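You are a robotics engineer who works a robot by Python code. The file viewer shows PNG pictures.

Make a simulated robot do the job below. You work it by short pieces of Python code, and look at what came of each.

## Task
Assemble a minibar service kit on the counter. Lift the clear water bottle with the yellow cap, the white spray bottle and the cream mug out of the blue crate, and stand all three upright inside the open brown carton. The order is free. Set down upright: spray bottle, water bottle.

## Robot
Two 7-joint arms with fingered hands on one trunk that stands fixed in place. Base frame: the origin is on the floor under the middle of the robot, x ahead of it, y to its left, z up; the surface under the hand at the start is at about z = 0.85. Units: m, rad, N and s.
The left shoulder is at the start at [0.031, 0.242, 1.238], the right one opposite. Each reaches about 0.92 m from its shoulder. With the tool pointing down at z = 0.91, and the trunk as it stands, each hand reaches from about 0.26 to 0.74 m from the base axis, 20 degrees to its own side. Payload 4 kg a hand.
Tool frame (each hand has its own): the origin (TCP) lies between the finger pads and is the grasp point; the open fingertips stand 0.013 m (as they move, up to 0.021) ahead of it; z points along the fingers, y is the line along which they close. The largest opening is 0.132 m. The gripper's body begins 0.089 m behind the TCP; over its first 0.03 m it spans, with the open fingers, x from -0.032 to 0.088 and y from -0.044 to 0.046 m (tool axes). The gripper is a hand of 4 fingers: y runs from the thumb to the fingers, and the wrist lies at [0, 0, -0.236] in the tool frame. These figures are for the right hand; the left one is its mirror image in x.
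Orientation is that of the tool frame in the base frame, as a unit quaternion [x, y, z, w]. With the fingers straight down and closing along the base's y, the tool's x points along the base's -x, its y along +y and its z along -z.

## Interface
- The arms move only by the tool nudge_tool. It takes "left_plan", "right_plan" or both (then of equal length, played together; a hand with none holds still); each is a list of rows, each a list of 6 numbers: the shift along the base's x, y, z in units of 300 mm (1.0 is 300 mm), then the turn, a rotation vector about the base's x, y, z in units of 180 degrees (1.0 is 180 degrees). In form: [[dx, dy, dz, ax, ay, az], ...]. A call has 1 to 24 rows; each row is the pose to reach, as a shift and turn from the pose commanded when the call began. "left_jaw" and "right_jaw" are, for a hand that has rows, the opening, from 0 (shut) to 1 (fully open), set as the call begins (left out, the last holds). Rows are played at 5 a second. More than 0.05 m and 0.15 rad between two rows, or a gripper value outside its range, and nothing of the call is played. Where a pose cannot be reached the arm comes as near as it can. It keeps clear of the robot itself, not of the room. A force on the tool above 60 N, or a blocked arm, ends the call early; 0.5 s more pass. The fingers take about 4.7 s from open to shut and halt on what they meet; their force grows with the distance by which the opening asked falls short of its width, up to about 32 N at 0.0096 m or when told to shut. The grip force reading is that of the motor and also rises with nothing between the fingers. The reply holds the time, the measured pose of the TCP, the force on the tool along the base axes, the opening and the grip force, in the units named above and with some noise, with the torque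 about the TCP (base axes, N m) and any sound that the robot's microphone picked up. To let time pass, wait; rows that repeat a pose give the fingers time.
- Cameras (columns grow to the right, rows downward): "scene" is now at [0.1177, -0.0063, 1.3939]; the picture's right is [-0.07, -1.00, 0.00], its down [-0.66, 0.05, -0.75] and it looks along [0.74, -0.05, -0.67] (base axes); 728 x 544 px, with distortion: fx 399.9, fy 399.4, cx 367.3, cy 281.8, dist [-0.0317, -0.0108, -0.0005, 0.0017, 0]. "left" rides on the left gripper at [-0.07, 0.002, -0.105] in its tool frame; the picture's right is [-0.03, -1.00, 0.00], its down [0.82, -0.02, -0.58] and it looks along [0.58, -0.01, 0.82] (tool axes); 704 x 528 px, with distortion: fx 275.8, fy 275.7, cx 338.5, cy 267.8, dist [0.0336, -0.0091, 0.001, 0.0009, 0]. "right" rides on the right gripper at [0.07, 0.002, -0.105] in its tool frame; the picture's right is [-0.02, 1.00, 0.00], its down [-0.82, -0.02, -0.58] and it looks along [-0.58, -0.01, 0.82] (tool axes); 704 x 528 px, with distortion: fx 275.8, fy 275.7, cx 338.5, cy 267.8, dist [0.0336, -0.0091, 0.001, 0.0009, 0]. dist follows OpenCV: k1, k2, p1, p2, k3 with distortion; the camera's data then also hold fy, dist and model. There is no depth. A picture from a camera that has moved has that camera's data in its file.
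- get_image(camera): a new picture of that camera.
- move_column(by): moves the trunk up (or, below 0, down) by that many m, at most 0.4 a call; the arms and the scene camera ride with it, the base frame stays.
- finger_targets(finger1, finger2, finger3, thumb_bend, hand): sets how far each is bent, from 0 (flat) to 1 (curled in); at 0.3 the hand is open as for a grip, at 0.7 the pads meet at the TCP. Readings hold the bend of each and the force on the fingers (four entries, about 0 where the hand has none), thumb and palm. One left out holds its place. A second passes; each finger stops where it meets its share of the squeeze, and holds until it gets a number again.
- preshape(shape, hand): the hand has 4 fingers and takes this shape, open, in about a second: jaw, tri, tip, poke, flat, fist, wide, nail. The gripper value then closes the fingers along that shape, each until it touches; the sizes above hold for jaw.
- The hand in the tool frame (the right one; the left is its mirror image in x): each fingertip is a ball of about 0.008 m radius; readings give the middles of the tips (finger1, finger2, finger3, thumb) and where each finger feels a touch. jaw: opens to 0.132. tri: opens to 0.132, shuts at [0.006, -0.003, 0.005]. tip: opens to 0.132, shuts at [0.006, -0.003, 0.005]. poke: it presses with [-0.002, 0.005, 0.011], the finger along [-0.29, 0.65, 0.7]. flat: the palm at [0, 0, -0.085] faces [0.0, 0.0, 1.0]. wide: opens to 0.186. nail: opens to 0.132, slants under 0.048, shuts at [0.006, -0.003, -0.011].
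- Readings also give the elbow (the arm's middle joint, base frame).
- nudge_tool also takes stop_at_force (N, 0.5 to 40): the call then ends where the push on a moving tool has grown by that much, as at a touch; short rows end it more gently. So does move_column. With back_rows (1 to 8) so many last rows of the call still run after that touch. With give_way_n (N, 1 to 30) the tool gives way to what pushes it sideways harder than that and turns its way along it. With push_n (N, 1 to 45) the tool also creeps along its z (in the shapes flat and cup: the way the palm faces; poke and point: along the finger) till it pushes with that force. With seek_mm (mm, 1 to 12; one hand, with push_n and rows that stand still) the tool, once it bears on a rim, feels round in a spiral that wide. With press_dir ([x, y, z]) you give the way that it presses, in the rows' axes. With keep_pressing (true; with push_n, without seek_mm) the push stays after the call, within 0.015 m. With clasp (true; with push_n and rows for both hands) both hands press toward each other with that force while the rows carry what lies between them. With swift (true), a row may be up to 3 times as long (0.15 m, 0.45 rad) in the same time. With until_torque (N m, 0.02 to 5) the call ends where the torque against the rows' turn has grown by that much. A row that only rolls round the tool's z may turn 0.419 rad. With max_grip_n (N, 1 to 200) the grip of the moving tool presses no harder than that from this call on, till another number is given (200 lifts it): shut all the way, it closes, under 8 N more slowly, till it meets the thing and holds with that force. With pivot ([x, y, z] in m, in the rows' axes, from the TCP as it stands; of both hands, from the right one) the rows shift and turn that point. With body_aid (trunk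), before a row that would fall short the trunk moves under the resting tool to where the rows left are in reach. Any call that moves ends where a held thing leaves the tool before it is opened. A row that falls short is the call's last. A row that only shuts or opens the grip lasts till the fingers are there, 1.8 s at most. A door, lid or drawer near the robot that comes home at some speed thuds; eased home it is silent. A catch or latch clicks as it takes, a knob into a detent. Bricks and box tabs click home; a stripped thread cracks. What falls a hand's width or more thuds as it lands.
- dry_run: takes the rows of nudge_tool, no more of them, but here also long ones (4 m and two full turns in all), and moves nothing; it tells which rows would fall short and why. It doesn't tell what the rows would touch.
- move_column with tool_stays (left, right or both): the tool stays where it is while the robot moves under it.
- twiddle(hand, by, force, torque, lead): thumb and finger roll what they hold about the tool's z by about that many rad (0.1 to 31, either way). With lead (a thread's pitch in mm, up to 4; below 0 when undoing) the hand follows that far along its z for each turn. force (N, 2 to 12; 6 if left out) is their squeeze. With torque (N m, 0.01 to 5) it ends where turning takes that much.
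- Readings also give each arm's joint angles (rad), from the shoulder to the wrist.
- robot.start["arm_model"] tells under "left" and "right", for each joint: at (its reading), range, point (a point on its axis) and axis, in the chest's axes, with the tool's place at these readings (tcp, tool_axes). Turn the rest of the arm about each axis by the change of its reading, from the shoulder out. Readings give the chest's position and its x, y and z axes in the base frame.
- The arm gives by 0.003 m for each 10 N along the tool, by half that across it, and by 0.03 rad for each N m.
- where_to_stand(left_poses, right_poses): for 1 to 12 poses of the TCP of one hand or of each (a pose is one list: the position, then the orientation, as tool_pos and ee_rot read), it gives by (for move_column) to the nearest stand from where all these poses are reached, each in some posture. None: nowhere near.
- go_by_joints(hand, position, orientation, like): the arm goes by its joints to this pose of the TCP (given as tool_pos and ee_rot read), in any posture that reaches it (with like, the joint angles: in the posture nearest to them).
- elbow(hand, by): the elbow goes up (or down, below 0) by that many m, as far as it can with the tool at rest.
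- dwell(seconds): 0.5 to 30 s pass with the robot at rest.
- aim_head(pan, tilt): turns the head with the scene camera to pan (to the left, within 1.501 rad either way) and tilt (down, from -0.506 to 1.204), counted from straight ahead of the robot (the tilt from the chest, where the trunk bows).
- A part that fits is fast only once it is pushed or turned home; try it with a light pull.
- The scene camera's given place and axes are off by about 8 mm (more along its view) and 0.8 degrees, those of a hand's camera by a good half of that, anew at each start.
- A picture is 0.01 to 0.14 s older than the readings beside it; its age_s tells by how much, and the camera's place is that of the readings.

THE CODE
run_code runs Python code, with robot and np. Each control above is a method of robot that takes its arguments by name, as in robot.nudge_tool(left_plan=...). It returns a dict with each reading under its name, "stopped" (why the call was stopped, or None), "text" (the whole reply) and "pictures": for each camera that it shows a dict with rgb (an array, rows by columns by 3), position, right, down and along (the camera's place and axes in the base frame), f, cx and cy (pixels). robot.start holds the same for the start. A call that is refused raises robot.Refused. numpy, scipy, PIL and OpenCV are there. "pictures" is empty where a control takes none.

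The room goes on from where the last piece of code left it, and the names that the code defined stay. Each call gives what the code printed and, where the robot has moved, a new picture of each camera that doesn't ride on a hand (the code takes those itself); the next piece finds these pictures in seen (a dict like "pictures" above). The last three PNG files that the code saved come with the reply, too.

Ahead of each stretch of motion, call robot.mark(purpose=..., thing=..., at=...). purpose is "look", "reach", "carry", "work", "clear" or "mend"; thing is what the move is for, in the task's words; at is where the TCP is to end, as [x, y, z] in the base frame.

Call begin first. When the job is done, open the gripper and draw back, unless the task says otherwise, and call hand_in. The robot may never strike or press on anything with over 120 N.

Request:
begin()

```text
The code runs in /workdir/runs/start0.
time_s: 0.0
left_tool_pos: [0.5249, 0.145, 1.2073]
left_ee_rot: [0.001, 1.0, 0.0, -0.001]
left_contact_force: [0.1, -1.0, -0.5]
left_moment: [-0.02, 0.02, 0.01]
left_finger_gap: 0.132
left_gripper_force: 0.1
left_shape: jaw
left_bend: [0.3, 0.3, 0.3, 0.3]
left_finger forces: [0.0, 0.1, 0.0, 0.1, 0.0, 0.0]
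left_fingertips: [[-0.0174, 0.0738, 0.0045], [0.017, 0.0744, 0.0049], [0.0172, -0.0737, 0.0051], [-0.0181, -0.0737, 0.0048]]
left_joint angles: [1.815, 0.503, -1.276, 1.484, -1.414, 1.974, -0.531]
left_elbow: [0.3486, 0.3857, 1.3121]
right_tool_pos: [0.543, -0.359, 1.1891]
right_ee_rot: [0.001, 1.0, -0.001, -0.001]
right_contact_force: [0.0, 0.7, -0.2]
right_moment: [0.0, -0.01, 0.02]
right_finger_gap: 0.1319
right_gripper_force: 0.0
right_shape: jaw
right_bend: [0.3, 0.3, 0.3, 0.3]
right_finger forces: [0.0, 0.0, 0.0, 0.1, 0.1, 0.1]
right_fingertips: [[0.0177, 0.0738, 0.0046], [-0.0182, 0.0744, 0.0052], [-0.0171, -0.0734, 0.005], [0.018, -0.074, 0.0046]]
right_joint angles: [1.768, 0.862, -1.26, 1.407, -1.534, 2.011, 2.14]
right_elbow: [0.2785, -0.4919, 1.2865]
trunk travel left (down, up): [-0.465, 0.291]
chest position: [0.0113, -0.0005, 1.2384]
chest axes: [[0.9991, -0.0002, -0.0419], [0.0002, 1.0, 0.0], [0.0419, 0.0, 0.9991]]
head pan, tilt: [-0.068, 0.728]
at 0 s; pictures: scene
```

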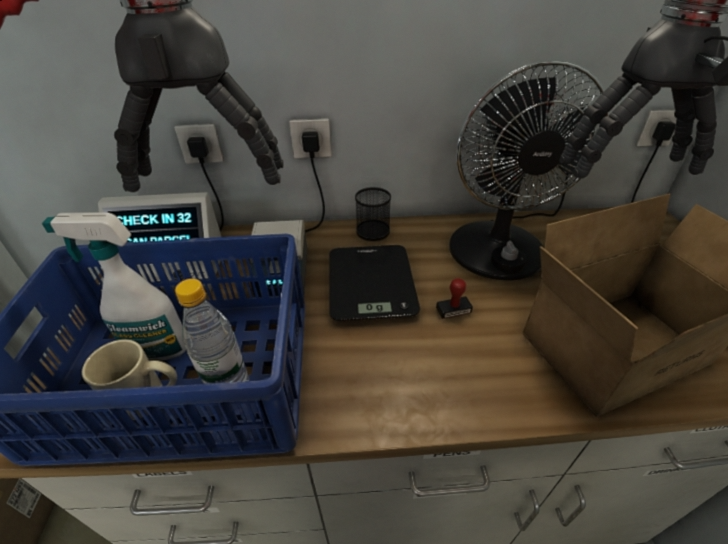

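```python
from PIL import Image
import cv2, json
print(robot.start.keys())
print(robot.start['arm_model'])
P={}
for c in ['scene','left','right']:
    r=robot.get_image(camera=c)
    p=r['pictures'][c]; P[c]=p
    print(c,{k:v for k,v in p.items() if k!='rgb'})
    Image.fromarray(p['rgb']).resize((p['rgb'].shape[1]*2,p['rgb'].shape[0]*2),Image.LANCZOS).save(c+'0.png')
```

```text
dict_keys(['stopped', 'text', 'time_s', 'left_tool_pos', 'left_ee_rot', 'left_contact_force', 'left_moment', 'left_finger_gap', 'left_gripper_force', 'left_shape', 'left_bend', 'left_finger forces', 'left_fingertips', 'left_joint angles', 'left_elbow', 'right_tool_pos', 'right_ee_rot', 'right_contact_force', 'right_moment', 'right_finger_gap', 'right_gripper_force', 'right_shape', 'right_bend', 'right_finger forces', 'right_fingertips', 'right_joint angles', 'right_elbow', 'trunk travel left (down, up)', 'chest position', 'chest axes', 'head pan, tilt', 'pictures', 'arm_model'])
{'left': {'at': [1.81584, 0.50248, -1.27566, 1.4837, -1.41319, 1.97397, -0.53023], 'range': [[-1.15192, 2.96706], [-0.40143, 2.56563], [-2.56563, 2.56563], [0.03491, 2.51327], [-2.86234, 2.86234], [-2.00713, 2.00713], [-3.00197, 3.00197]], 'point': [[0.0187, 0.1704, 0.0015], [0.0187, 0.2424, 0.0015], [0.1089, 0.2935, 0.0241], [0.3309, 0.3869, 0.0891], [0.4028, 0.3211, 0.1376], [0.5024, 0.145, 0.2289], [0.5047, 0.145, 0.174]], 'axis': [[0.0, -1.0, 0.0], [-0.2436, 0.0, 0.9699], [-0.85, -0.4817, -0.2135], [0.369, -0.2549, -0.8938], [-0.4486, 0.7934, -0.4115], [0.8618, 0.5059, 0.0359], [-0.0417, 0.0001, 0.9991]], 'slides': [False, False, False, False, False, False, False], 'tcp': [0.5122, 0.1449, -0.0072], 'tool_axes': [[-0.9991, -0.0002, -0.0417], [-0.0002, 1.0, -0.0001], [0.0417, -0.0001, -0.9991]]}, 'right': {'at': [1.76872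, 0.86254, -1.2603, 1.40586, -1.53502, 2.01079, 2.13908], 'range': [[-1.15192, 2.96706], [-0.40143, 2.56563], [-2.56563, 2.56563], [0.03491, 2.51327], [-2.86234, 2.86234], [-2.00713, 2.00713], [-3.00197, 3.00197]], 'point': [[0.0187, -0.1704, 0.0015], [0.0187, -0.2424, 0.0015], [0.0864, -0.3229, 0.0151], [0.2642, -0.4918, 0.0606], [0.3581, -0.4672, 0.11], [0.5233, -0.3593, 0.2116], [0.5256, -0.3593, 0.1566]], 'axis': [[0.0, -1.0, 0.0], [0.1976, 0.0, -0.9803], [0.6377, -0.7595, 0.1286], [-0.4156, -0.1987, 0.8876], [0.7444, 0.4864, 0.4575], [-0.5372, 0.8432, -0.0224], [0.0418, 0.0001, -0.9991]], 'slides': [False, False, False, False, False, False, False], 'tcp': [0.5332, -0.3593, -0.0246], 'tool_axes': [[-0.9991, 0.0007, -0.0418], [0.0007, 1.0, 0.0001], [0.0418, 0.0001, -0.9991]]}}
scene {'position': array([ 0.1177, -0.0063,  1.3939]), 'right': array([-0.0684, -0.9977,  0.    ]), 'down': array([-0.6643,  0.0455, -0.7461]), 'along': array([ 0.7443, -0.0511, -0.6658]), 'f': 399.9, 'cx': 367.3, 'cy': 281.8, 'fy': 399.4, 'dist': array([-0.0317, -0.0108, -0.0005,  0.0017,  0.    ]), 'model': 'radial', 'age_s': 0.034}
left {'position': array([0.5935, 0.1467, 1.3126]), 'right': array([ 2.540e-02, -9.997e-01,  2.000e-04]), 'down': array([-0.8169, -0.0206,  0.5764]), 'along': array([-0.5762, -0.0149, -0.8172]), 'f': 275.8, 'cx': 338.5, 'cy': 267.8, 'fy': 275.7, 'dist': array([ 0.0336, -0.0091,  0.001 ,  0.0009,  0.    ]), 'model': 'radial', 'age_s': 0.025}
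right {'position': array([ 0.4766, -0.3578,  1.2935]), 'right': array([ 0.0264,  0.9997, -0.001 ]), 'down': array([ 0.8163, -0.0209,  0.5772]), 'along': array([ 0.577 , -0.0161, -0.8165]), 'f': 275.8, 'cx': 338.5, 'cy': 267.8, 'fy': 275.7, 'dist': array([ 0.0336, -0.0091,  0.001 ,  0.0009,  0.    ]), 'model': 'radial', 'age_s': 0.03}
at 0 s; pictures: scene0.png, left0.png, right0.png
```

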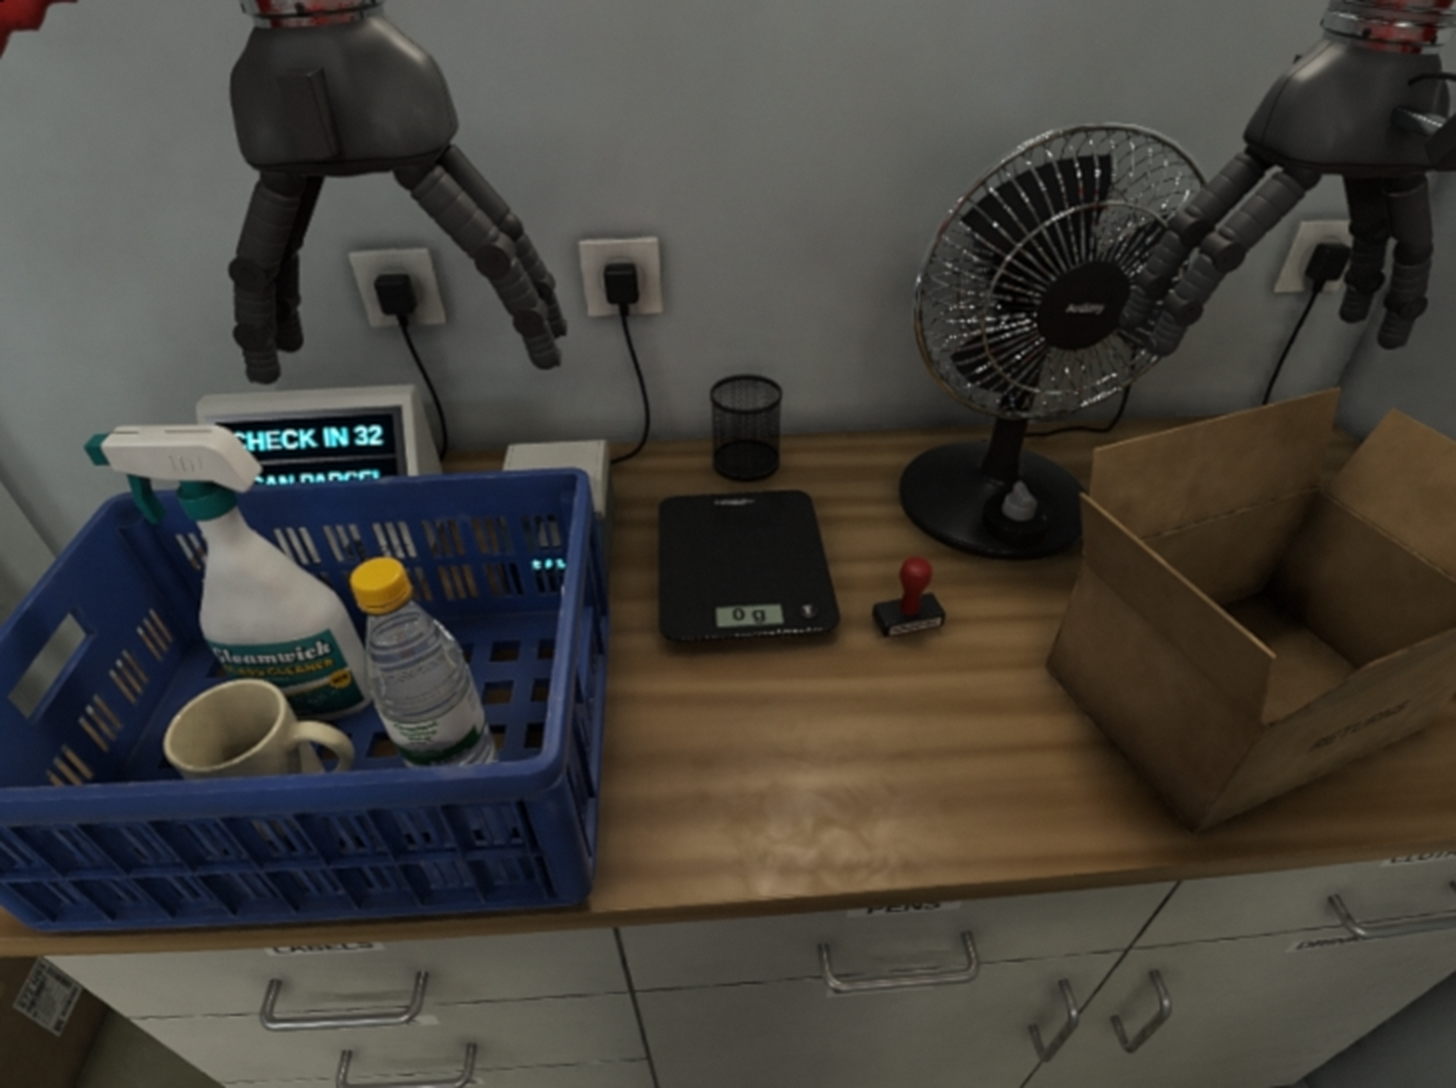

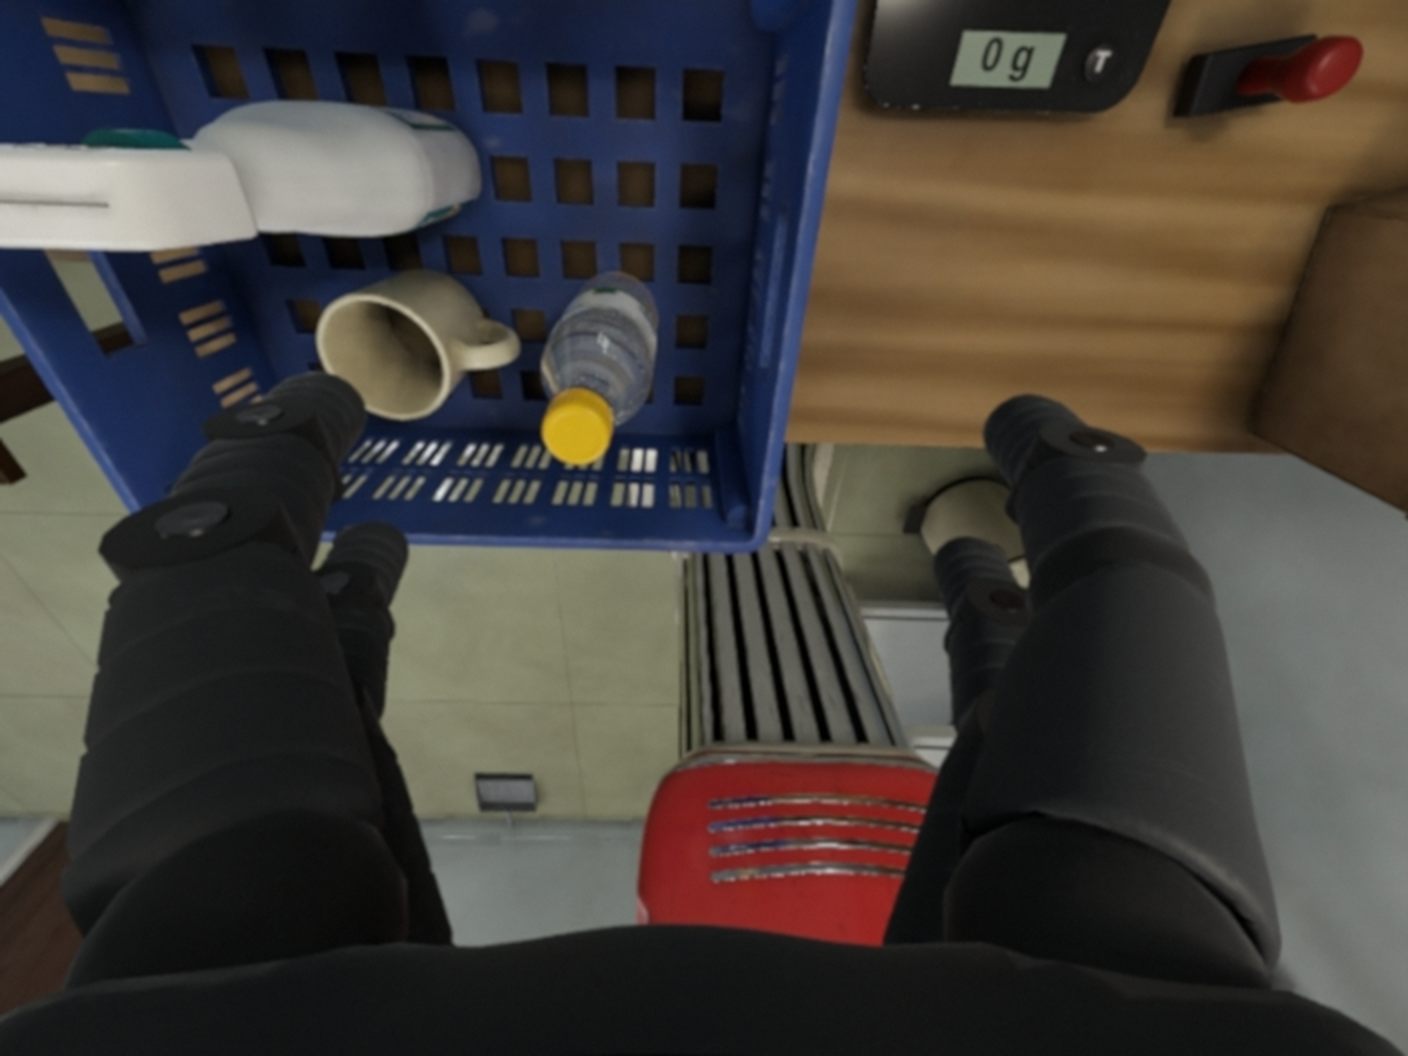

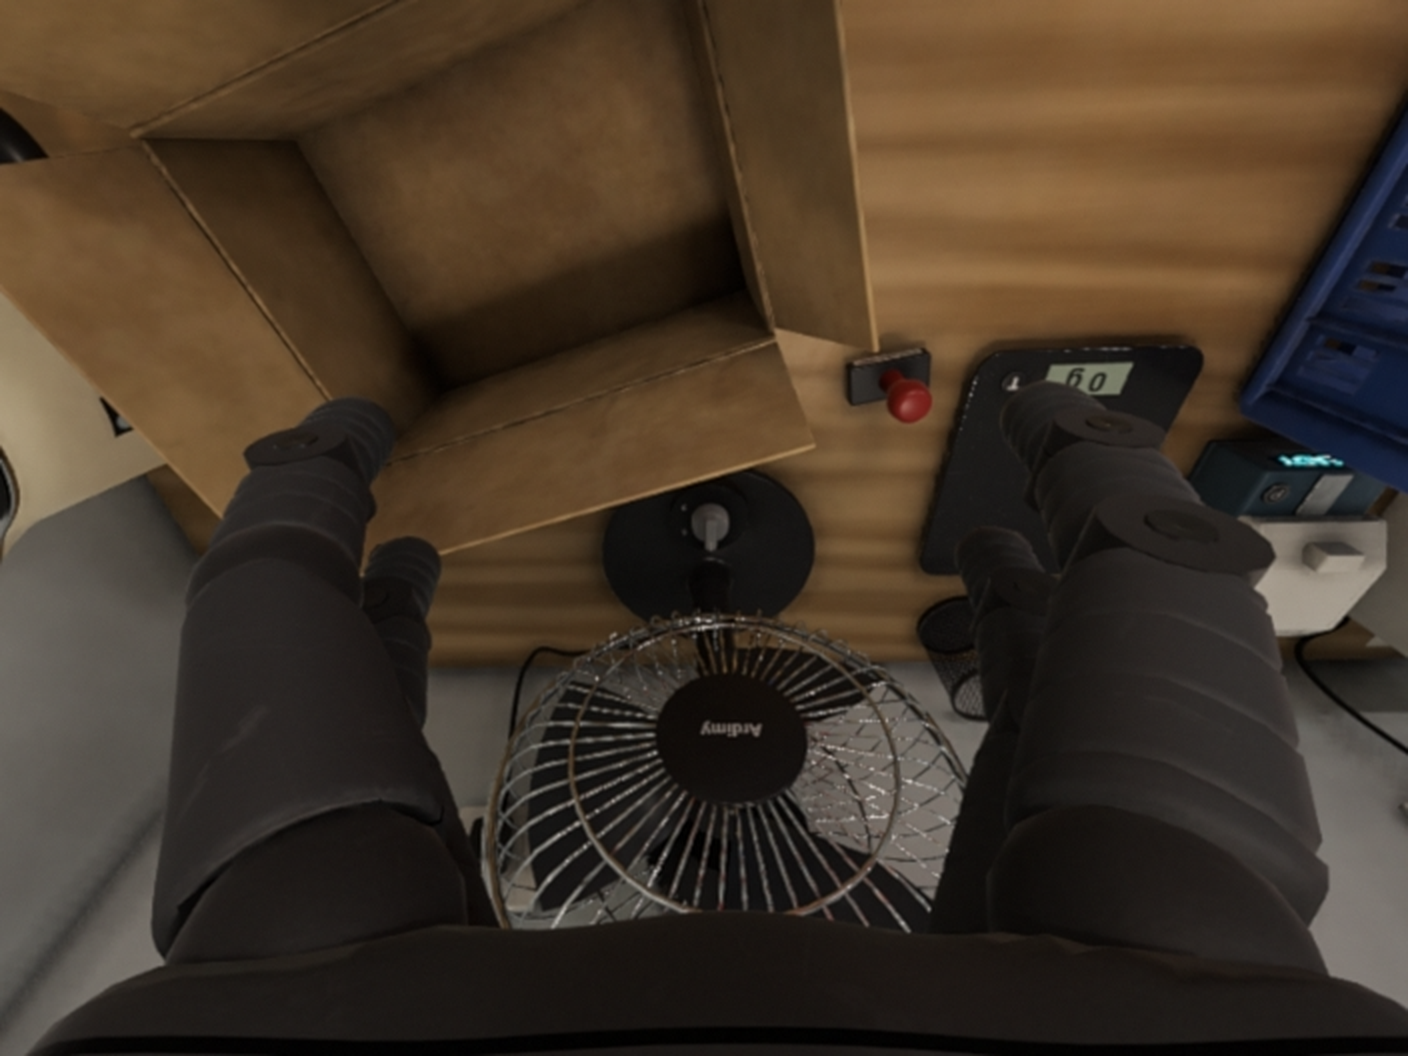

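```python
from scipy.spatial.transform import Rotation as R
np.set_printoptions(precision=4,suppress=True)
def K(p): return np.array([[p['f'],0,p['cx']],[0,p.get('fy',p['f']),p['cy']],[0,0,1.]])
def ray(p,u,v):
    x,y=cv2.undistortPoints(np.array([[[u,v]]],float),K(p),np.array(p['dist'],float))[0,0]
    d=x*np.array(p['right'])+y*np.array(p['down'])+np.array(p['along'])
    return np.array(p['position'],float),d/np.linalg.norm(d)
def onz(p,u,v,z):
    o,d=ray(p,u,v); return o+d*(z-o[2])/d[2]
def tri(*obs):
    A=np.zeros((3,3));b=np.zeros(3);rs=[]
    for p,u,v in obs:
        o,d=ray(p,u,v);M=np.eye(3)-np.outer(d,d);A+=M;b+=M@o;rs.append((o,M))
    X=np.linalg.solve(A,b)
    return X,[round(float(np.linalg.norm(M@(X-o))),4) for o,M in rs]
def proj(p,X):
    X=np.atleast_2d(np.array(X,float))-np.array(p['position'])
    C=np.c_[X@p['right'],X@p['down'],X@p['along']]
    uv,_=cv2.projectPoints(C,np.zeros(3),np.zeros(3),K(p),np.array(p['dist'],float))
    return uv[:,0]
def crop(p,box,name,s=4,gam=0.7,pts=None):
    im=(255*(p['rgb']/255.)**gam).astype(np.uint8)
    x0,y0,x1,y1=box
    c=cv2.resize(im[y0:y1,x0:x1],None,fx=s,fy=s,interpolation=cv2.INTER_CUBIC)
    step=20 if s>=3 else 50
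    for x in range((x0//step+1)*step,x1,step):
        X=int((x-x0+.5)*s);cv2.line(c,(X,0),(X,8),(255,255,0),1);cv2.putText(c,str(x),(X-12,20),0,0.4,(255,255,0),1)
    for y in range((y0//step+1)*step,y1,step):
        Y=int((y-y0+.5)*s);cv2.line(c,(0,Y),(8,Y),(255,255,0),1);cv2.putText(c,str(y),(10,Y+4),0,0.4,(255,255,0),1)
    if pts is not None:
        for u,v in proj(p,pts):
            cv2.circle(c,(int((u-x0+.5)*s),int((v-y0+.5)*s)),2,(255,0,0),-1)
    Image.fromarray(c).save(name)
S,L,Rr=P['scene'],P['left'],P['right']
print('cap',tri((S,189,286),(L,288,215.5)))
print('mug rim',tri((S,113,362.5),(L,192,177)))
print('stamp',tri((S,457.5,285),(L,663,33),(Rr,454,200)))
print('crate FR top',tri((S,276,389),(L,378,271)))
print('carton flap FL1',tri((S,541,246.5),(Rr,438,175)))
print('carton flap far-left',tri((S,547.5,224),(Rr,407,223)))
print('carton far right rim',tri((S,659.5,243.5),(Rr,188,234)))
print('carton far right floor',tri((S,632,295),(Rr,222,196)))
crop(S,(0,190,320,480),'a.png',4)
crop(L,(0,0,430,290),'b.png',3)
crop(S,(490,170,728,440),'c.png',4)
```

```text
cap (array([0.4844, 0.1877, 1.0725]), [0.0036, 0.0036])
mug rim (array([0.4765, 0.3319, 0.9438]), [0.0044, 0.0044])
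stamp (array([ 0.6308, -0.2003,  0.9177]), [0.0015, 0.0021, 0.0021])
crate FR top (array([0.3755, 0.0829, 1.0072]), [0.0044, 0.0044])
carton flap FL1 (array([ 0.548 , -0.2782,  1.0612]), [0.0009, 0.0009])
carton flap far-left (array([ 0.5862, -0.3008,  1.0718]), [0.0003, 0.0003])
carton far right rim (array([ 0.6346, -0.5486,  0.9899]), [0.001, 0.001])
carton far right floor (array([ 0.6298, -0.5475,  0.8719]), [0.0023, 0.0023])
at 0 s; pictures: a.png, b.png, c.png
```

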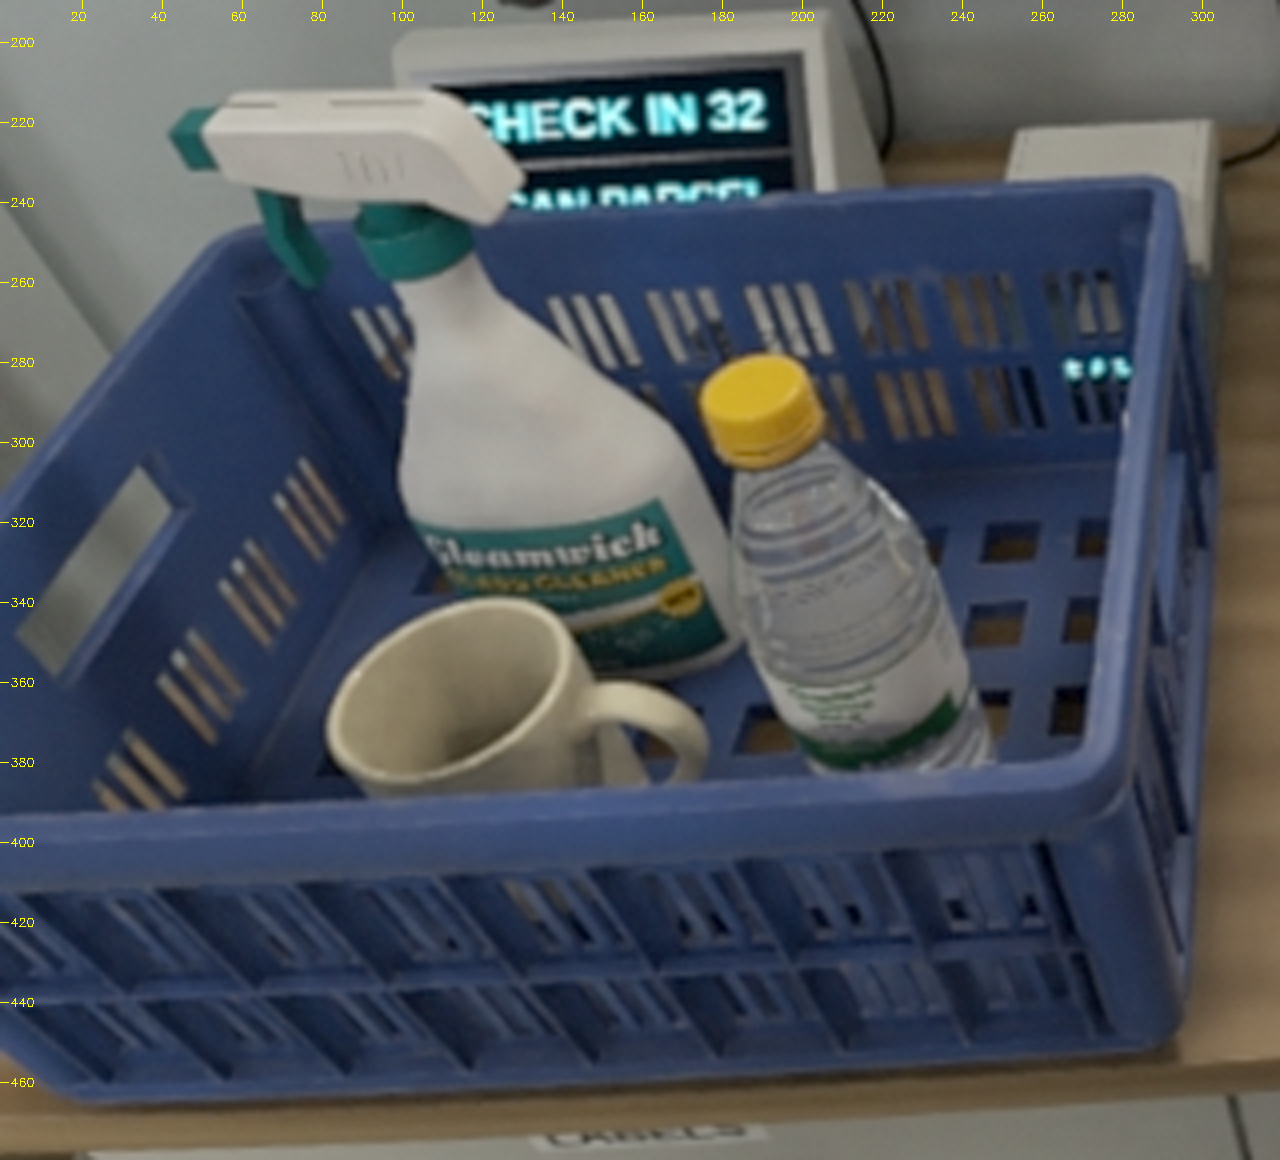

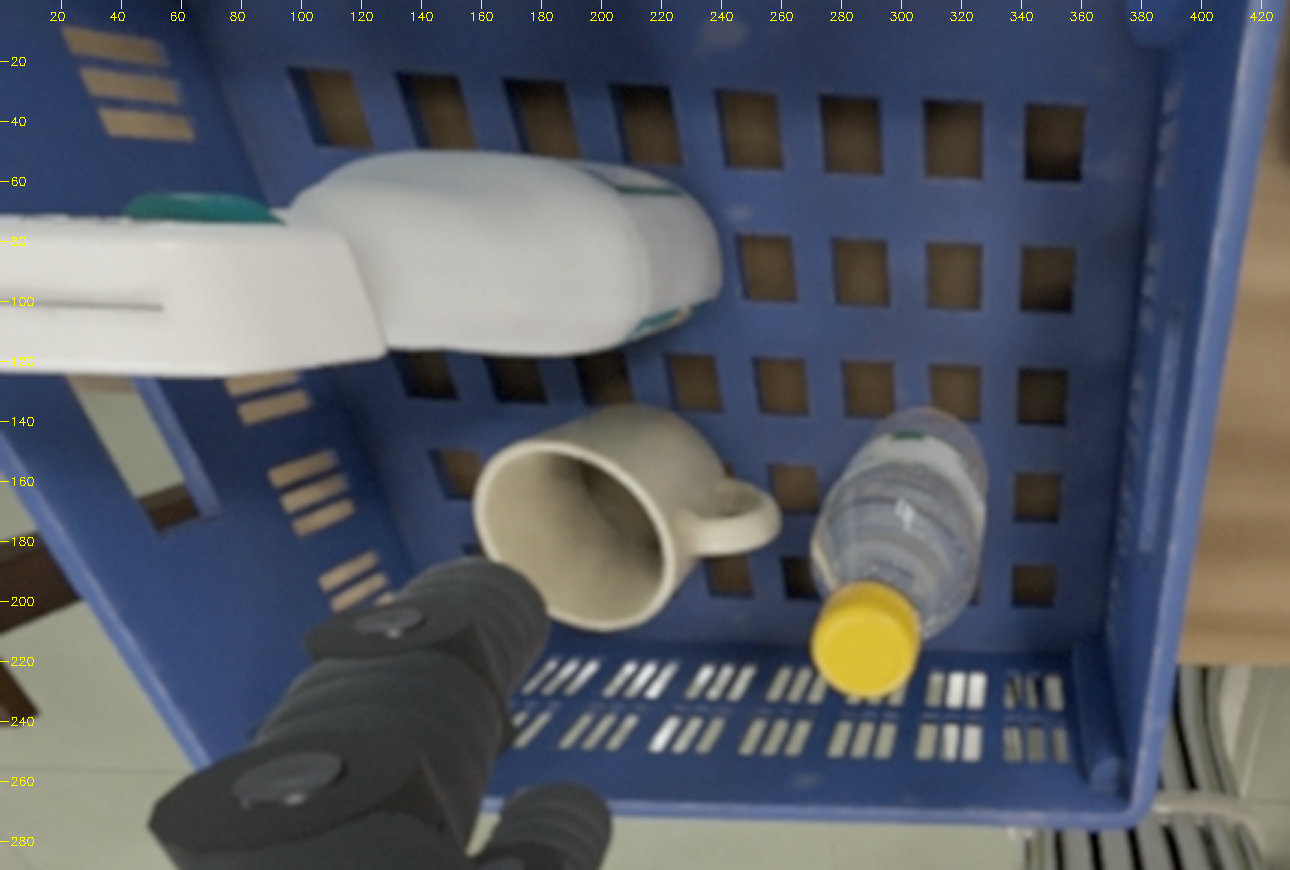

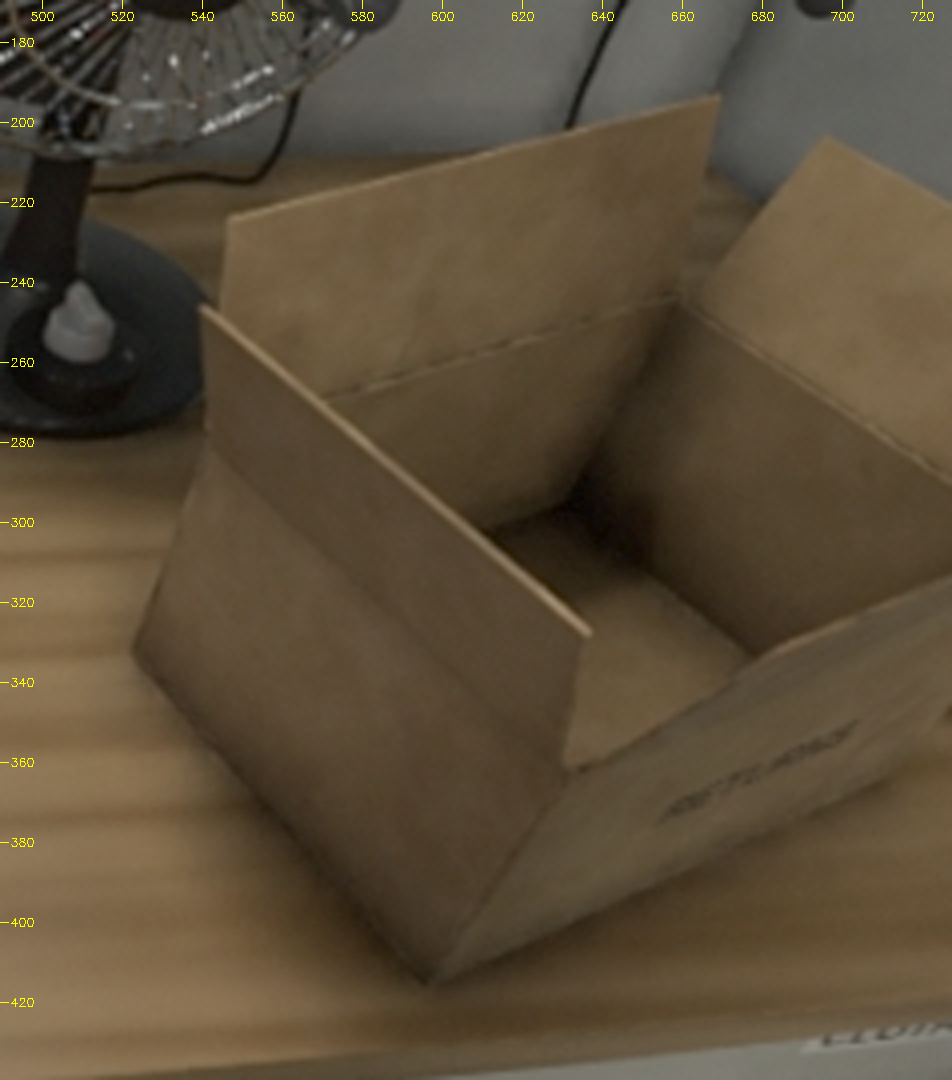

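```python
crop(S,(310,230,560,350),'a.png',5)
crop(L,(420,0,704,240),'b.png',4)
crop(Rr,(0,0,704,320),'c.png',2)
for nm,uv in dict(FLb=(522.5,333.5),NLb=(597,415.5)).items(): print(nm,onz(S,*uv,0.85))
for nm,uv in dict(FLb=(665,104),NLb=(626,216)).items(): print(nm,onz(L,*uv,0.85))
print('FL rim',tri((S,542,283),(Rr,387,167)))
for nm,uv in dict(FL=(387,168),FR=(188,234),NR=(69,68)).items(): print(nm,onz(Rr,*uv,0.99))
print('NL rim',onz(S,631,362,0.99))
print('NL flap',onz(S,637,328,1.061))
for nm,uv in dict(FL=(374,145),FR=(222,196),NR=(149,69.5)).items(): print(nm,onz(Rr,*uv,0.855))
print('fan hub',tri((S,542,153.5),(Rr,365,364.5)))
print('fan knob',tri((S,509,242),(Rr,355,266)))
```

```text
FLb [ 0.5677 -0.3156  0.85  ]
NLb [ 0.4008 -0.371   0.85  ]
FLb [ 0.5632 -0.3155  0.85  ]
NLb [ 0.393 -0.367  0.85 ]
FL rim (array([ 0.5618, -0.3085,  0.9795]), [0.0023, 0.0023])
FL [ 0.5617 -0.3086  0.99  ]
FR [ 0.6352 -0.5478  0.99  ]
NR [ 0.4702 -0.5945  0.99  ]
NL rim [ 0.3955 -0.3566  0.99  ]
NL flap [ 0.3912 -0.3281  1.061 ]
FL [ 0.5661 -0.3084  0.855 ]
FR [ 0.6376 -0.5533  0.855 ]
NR [ 0.4707 -0.5998  0.855 ]
fan hub (array([ 0.7261, -0.337 ,  1.1161]), [0.0001, 0.0001])
fan knob (array([ 0.7414, -0.3354,  0.9207]), [0.0042, 0.0042])
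at 0 s; pictures: a.png, b.png, c.png
```

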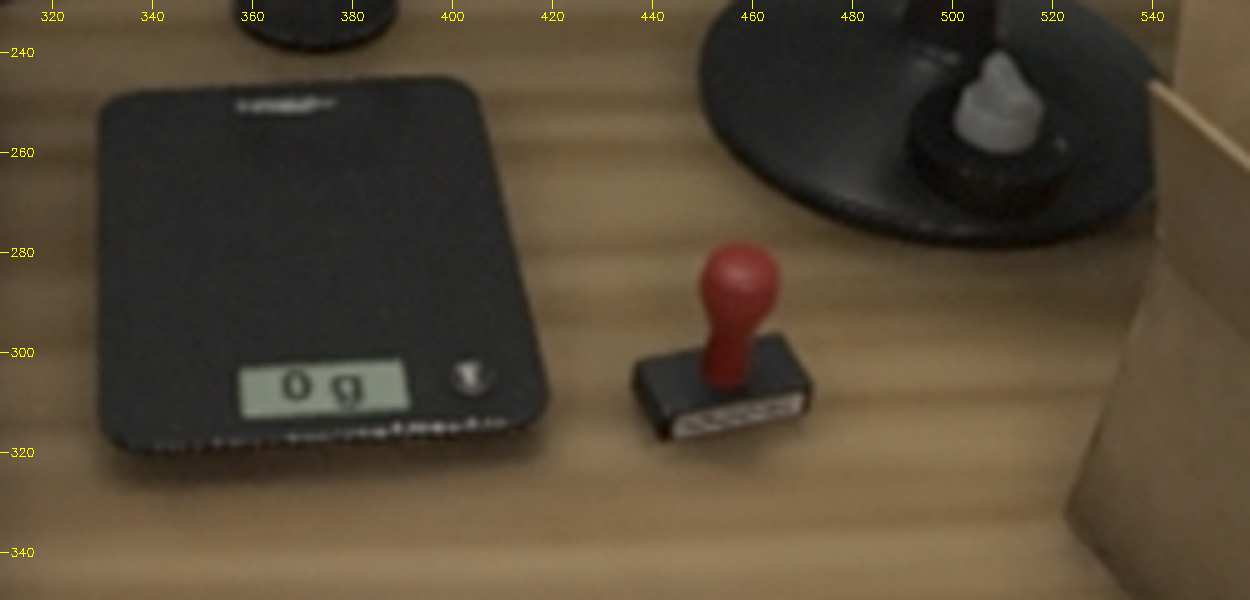

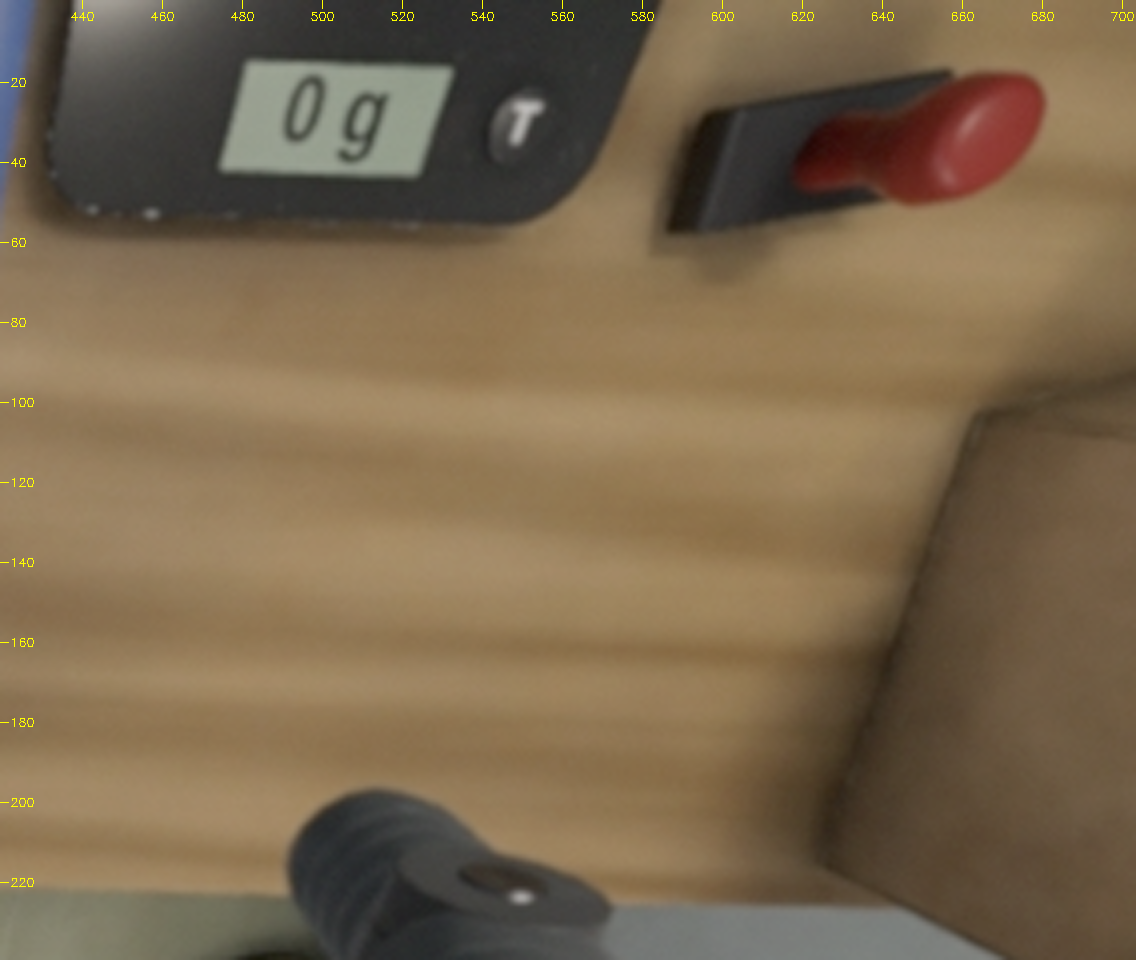

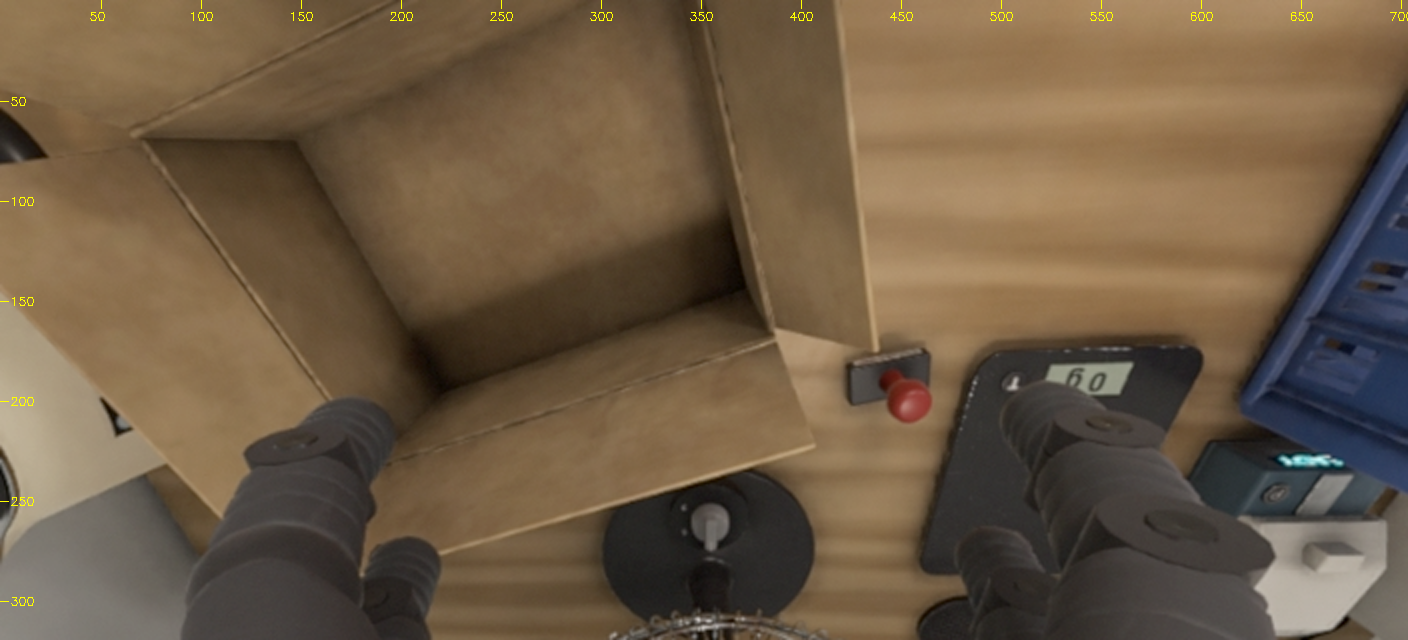

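```python
st=robot.start
def tips(r,h): return np.array(r[h+'_tool_pos'])+R.from_quat(r[h+'_ee_rot']).apply(np.array(r[h+'_fingertips']))
print(proj(S,tips(st,'left')),proj(S,tips(st,'right')))
print(proj(L,tips(st,'left')),proj(Rr,tips(st,'right')))
crop(S,(100,100,300,210),'a.png',6,pts=tips(st,'left'))
crop(S,(540,90,728,200),'b.png',6,pts=tips(st,'right'))
crop(Rr,(410,155,620,235),'c.png',6,pts=tips(st,'right'))
```

```text
[[136.8905 164.2265]
 [124.3259 179.2978]
 [267.287  173.8051]
 [271.1743 158.9402]] [[584.0273 171.8451]
 [569.5918 158.9075]
 [681.1203 157.4666]
 [700.3733 169.9608]]
[[165.3866 213.4386]
 [187.8462 277.5667]
 [483.1539 283.9943]
 [510.6757 220.2197]] [[516.8739 208.6137]
 [491.7042 276.5531]
 [193.4872 280.9374]
 [164.1086 216.2345]]
at 0 s; pictures: a.png, b.png, c.png
```

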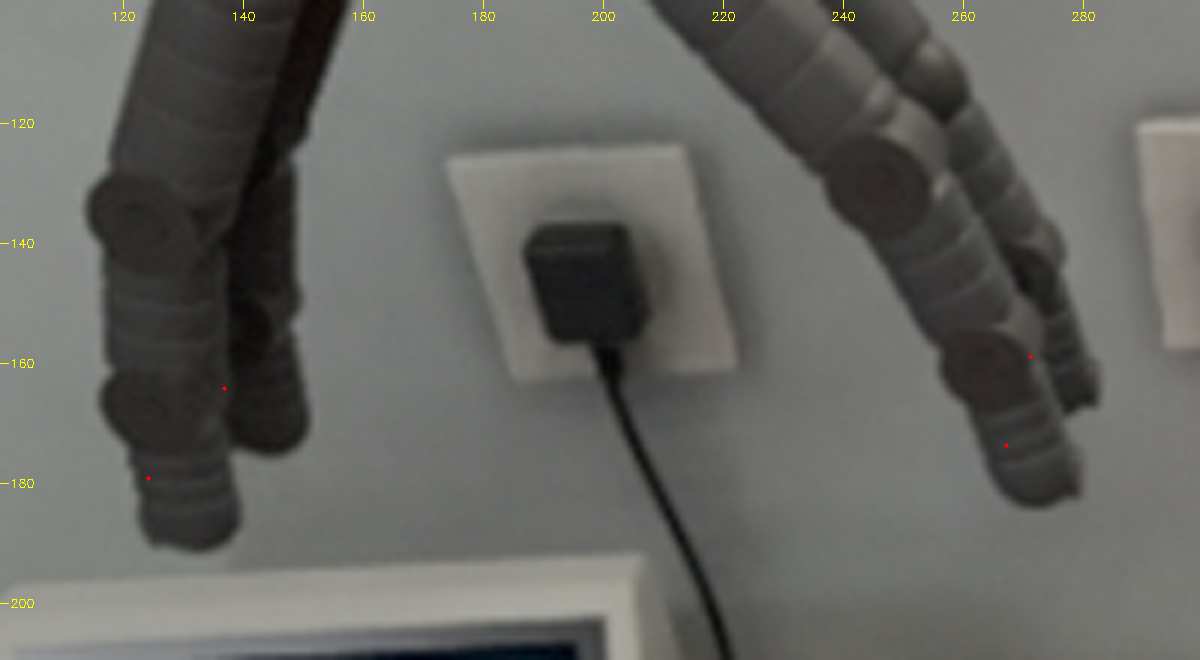

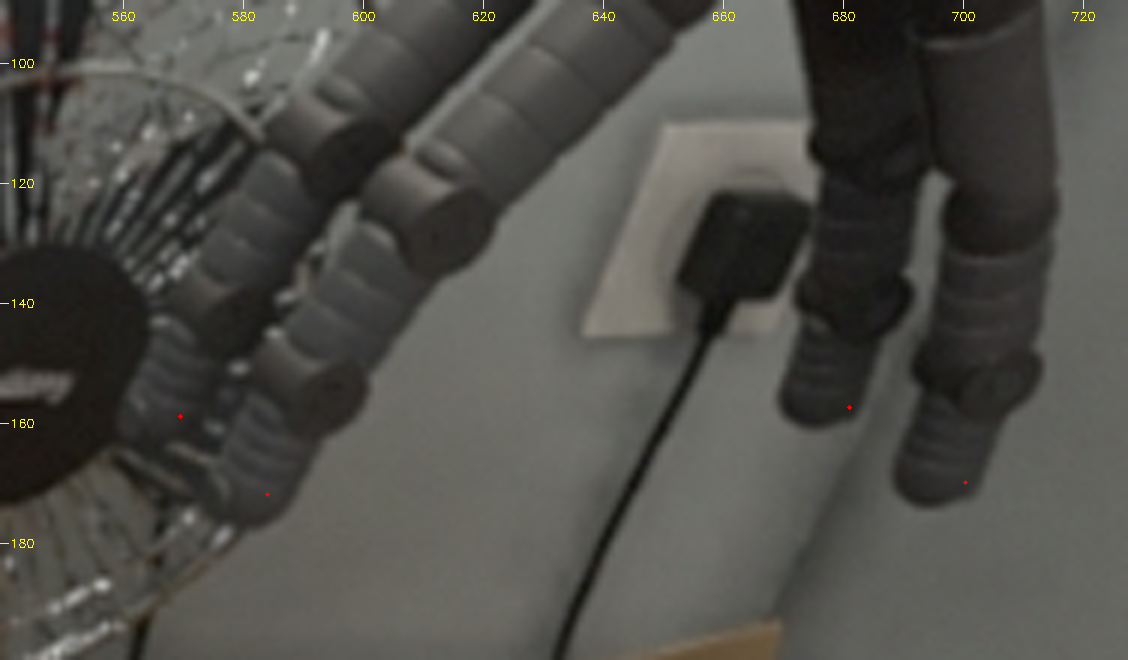

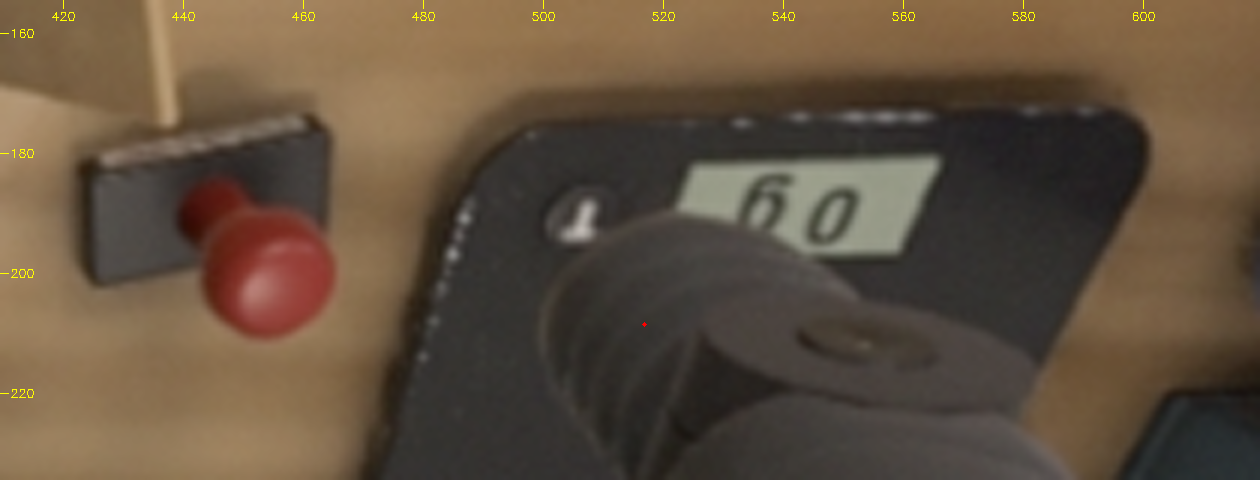

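```python
from scipy.optimize import least_squares
def corr(p,e):
    q=dict(p);A=np.c_[p['right'],p['down'],p['along']]
    q['position']=np.array(p['position'])+A@e[:3]
    B=A@R.from_rotvec(e[3:]).as_matrix()
    q['right'],q['down'],q['along']=B.T
    return q
known=[('scene',S,tips(st,'left'),[(143.3,168.2),(131,183.5),(271.8,176.8),(275.8,161.8)],1.2),
('scene',S,tips(st,'right'),[(580.3,170.3),(565.5,157.5),(675.5,154.8),(694.7,167.2)],1.2),
('left',L,tips(st,'left'),[(161,208),(187,278),(484,286),(513,218)],4),
('right',Rr,tips(st,'right'),[(521,210),(495,280),(203,284),(175,220)],4)]
s_,l_,r_=('scene',S),('left',L),('right',Rr)
ties=[[(*s_,188.3,286.8),(*l_,287.5,216.5)],
[(*s_,113,362.5),(*l_,191.5,178)],
[(*s_,457.6,286),(*l_,661,34),(*r_,454.3,200)],
[(*s_,357.5,303.3),(*l_,481,14.5),(*r_,559,197)],
[(*s_,358.2,313.2),(*l_,474,42),(*r_,566.5,180.5)],
[(*s_,391.5,311.5),(*l_,524,43.8),(*r_,524.7,181.7)],
[(*s_,390,301.5),(*l_,533,16.3)],
[(*s_,403.3,304.3),(*l_,550.5,29.5),(*r_,506,191.8)],
[(*s_,540,246.3),(*r_,437.5,175.5)],
[(*s_,547,223.7),(*r_,407,222.5)],
[(*s_,522.7,333),(*l_,663.5,103.5)],
[(*s_,597,415.5),(*l_,626,215.5)],
[(*s_,542,153.5),(*r_,365,364.5)],
[(*s_,276,386),(*l_,379,272)],
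]
cams=['scene','left','right']
def ba():
    X0=[tri(*[(p,u,v) for c,p,u,v in t])[0] for t in ties]
    def res(x):
        E={c:x[6*i:6*i+6] for i,c in enumerate(cams)};X=x[18:].reshape(-1,3);r=[]
        for c,p,W,uv,s in known: r+=list(((proj(corr(p,E[c]),W)-np.array(uv))/s).ravel())
        for t,W in zip(ties,X):
            for c,p,u,v in t: r+=list((proj(corr(p,E[c]),W)[0]-[u,v])/0.8)
        for c in cams:
            k=1 if c=='scene' else .55
            r+=list(E[c]/(k*np.array([.005,.005,.009,.009,.009,.009])))
        return np.array(r)
    o=least_squares(res,np.r_[np.zeros(18),np.ravel(X0)],loss='soft_l1',x_scale=0.01)
    return {c:o.x[6*i:6*i+6] for i,c in enumerate(cams)},o.x[18:].reshape(-1,3),o
E,X,o=ba();print(E);print(X);print(np.round(o.fun,1))
Sc,Lc,Rc=corr(S,E['scene']),corr(L,E['left']),corr(Rr,E['right'])
```

```text
{'scene': array([-0.0045,  0.0027, -0.0096,  0.0034,  0.0017,  0.0137]), 'left': array([ 0.0004,  0.0003,  0.0021, -0.0024,  0.    ,  0.0002]), 'right': array([-0.0027, -0.0011, -0.0018,  0.0005, -0.004 , -0.001 ])}
[[ 0.4821  0.1906  1.0758]
 [ 0.4739  0.3333  0.9503]
 [ 0.6295 -0.2013  0.9135]
 [ 0.6477 -0.0203  0.8665]
 [ 0.6226 -0.0201  0.8661]
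 [ 0.6219 -0.0818  0.8663]
 [ 0.6469 -0.0817  0.8667]
 [ 0.6355 -0.1062  0.869 ]
 [ 0.5484 -0.2801  1.0569]
 [ 0.5856 -0.3034  1.0689]
 [ 0.5612 -0.3122  0.8503]
 [ 0.3917 -0.3655  0.8502]
 [ 0.7245 -0.3406  1.116 ]
 [ 0.375   0.0855  1.0124]]
[ 0.   0.4  0.6  0.  -0.2 -0.3 -0.8  0.   0.4  0.1  0.9  0.4  0.2  0.2
 -0.1 -0.1  0.   0.7 -0.6 -0.4  0.1 -0.8 -0.  -0.   0.3  0.6  0.4 -0.2
 -0.2 -0.3 -0.1 -0.1  0.2  0.  -0.1  0.   0.1  0.  -0.1  0.   0.1 -0.4
 -0.3  0.3 -0.2  0.7 -0.   0.2  0.1 -0.2  0.1 -0.3 -0.  -0.1 -0.1  0.2
 -0.1  0.2 -0.  -0.3 -0.1  0.1 -0.1 -0.  -0.2  0.2  0.1  0.   0.3 -0.1
 -0.1 -0.2  0.1 -0.3 -0.3 -0.4 -0.2 -0.2  0.1  0.1  0.   0.1 -0.3  0.4
  0.3  0.1  0.  -0.  -0.1 -0.  -0.1 -0.1 -0.  -0.1 -0.6  0.1  0.9 -0.2
 -0.9  0.5 -1.1  0.4  0.2  1.5  0.1  0.1  0.4 -0.5  0.   0.  -1.  -0.4
 -0.4  0.1 -0.8 -0.2]
at 0 s; pictures: none, as the robot has not moved
```

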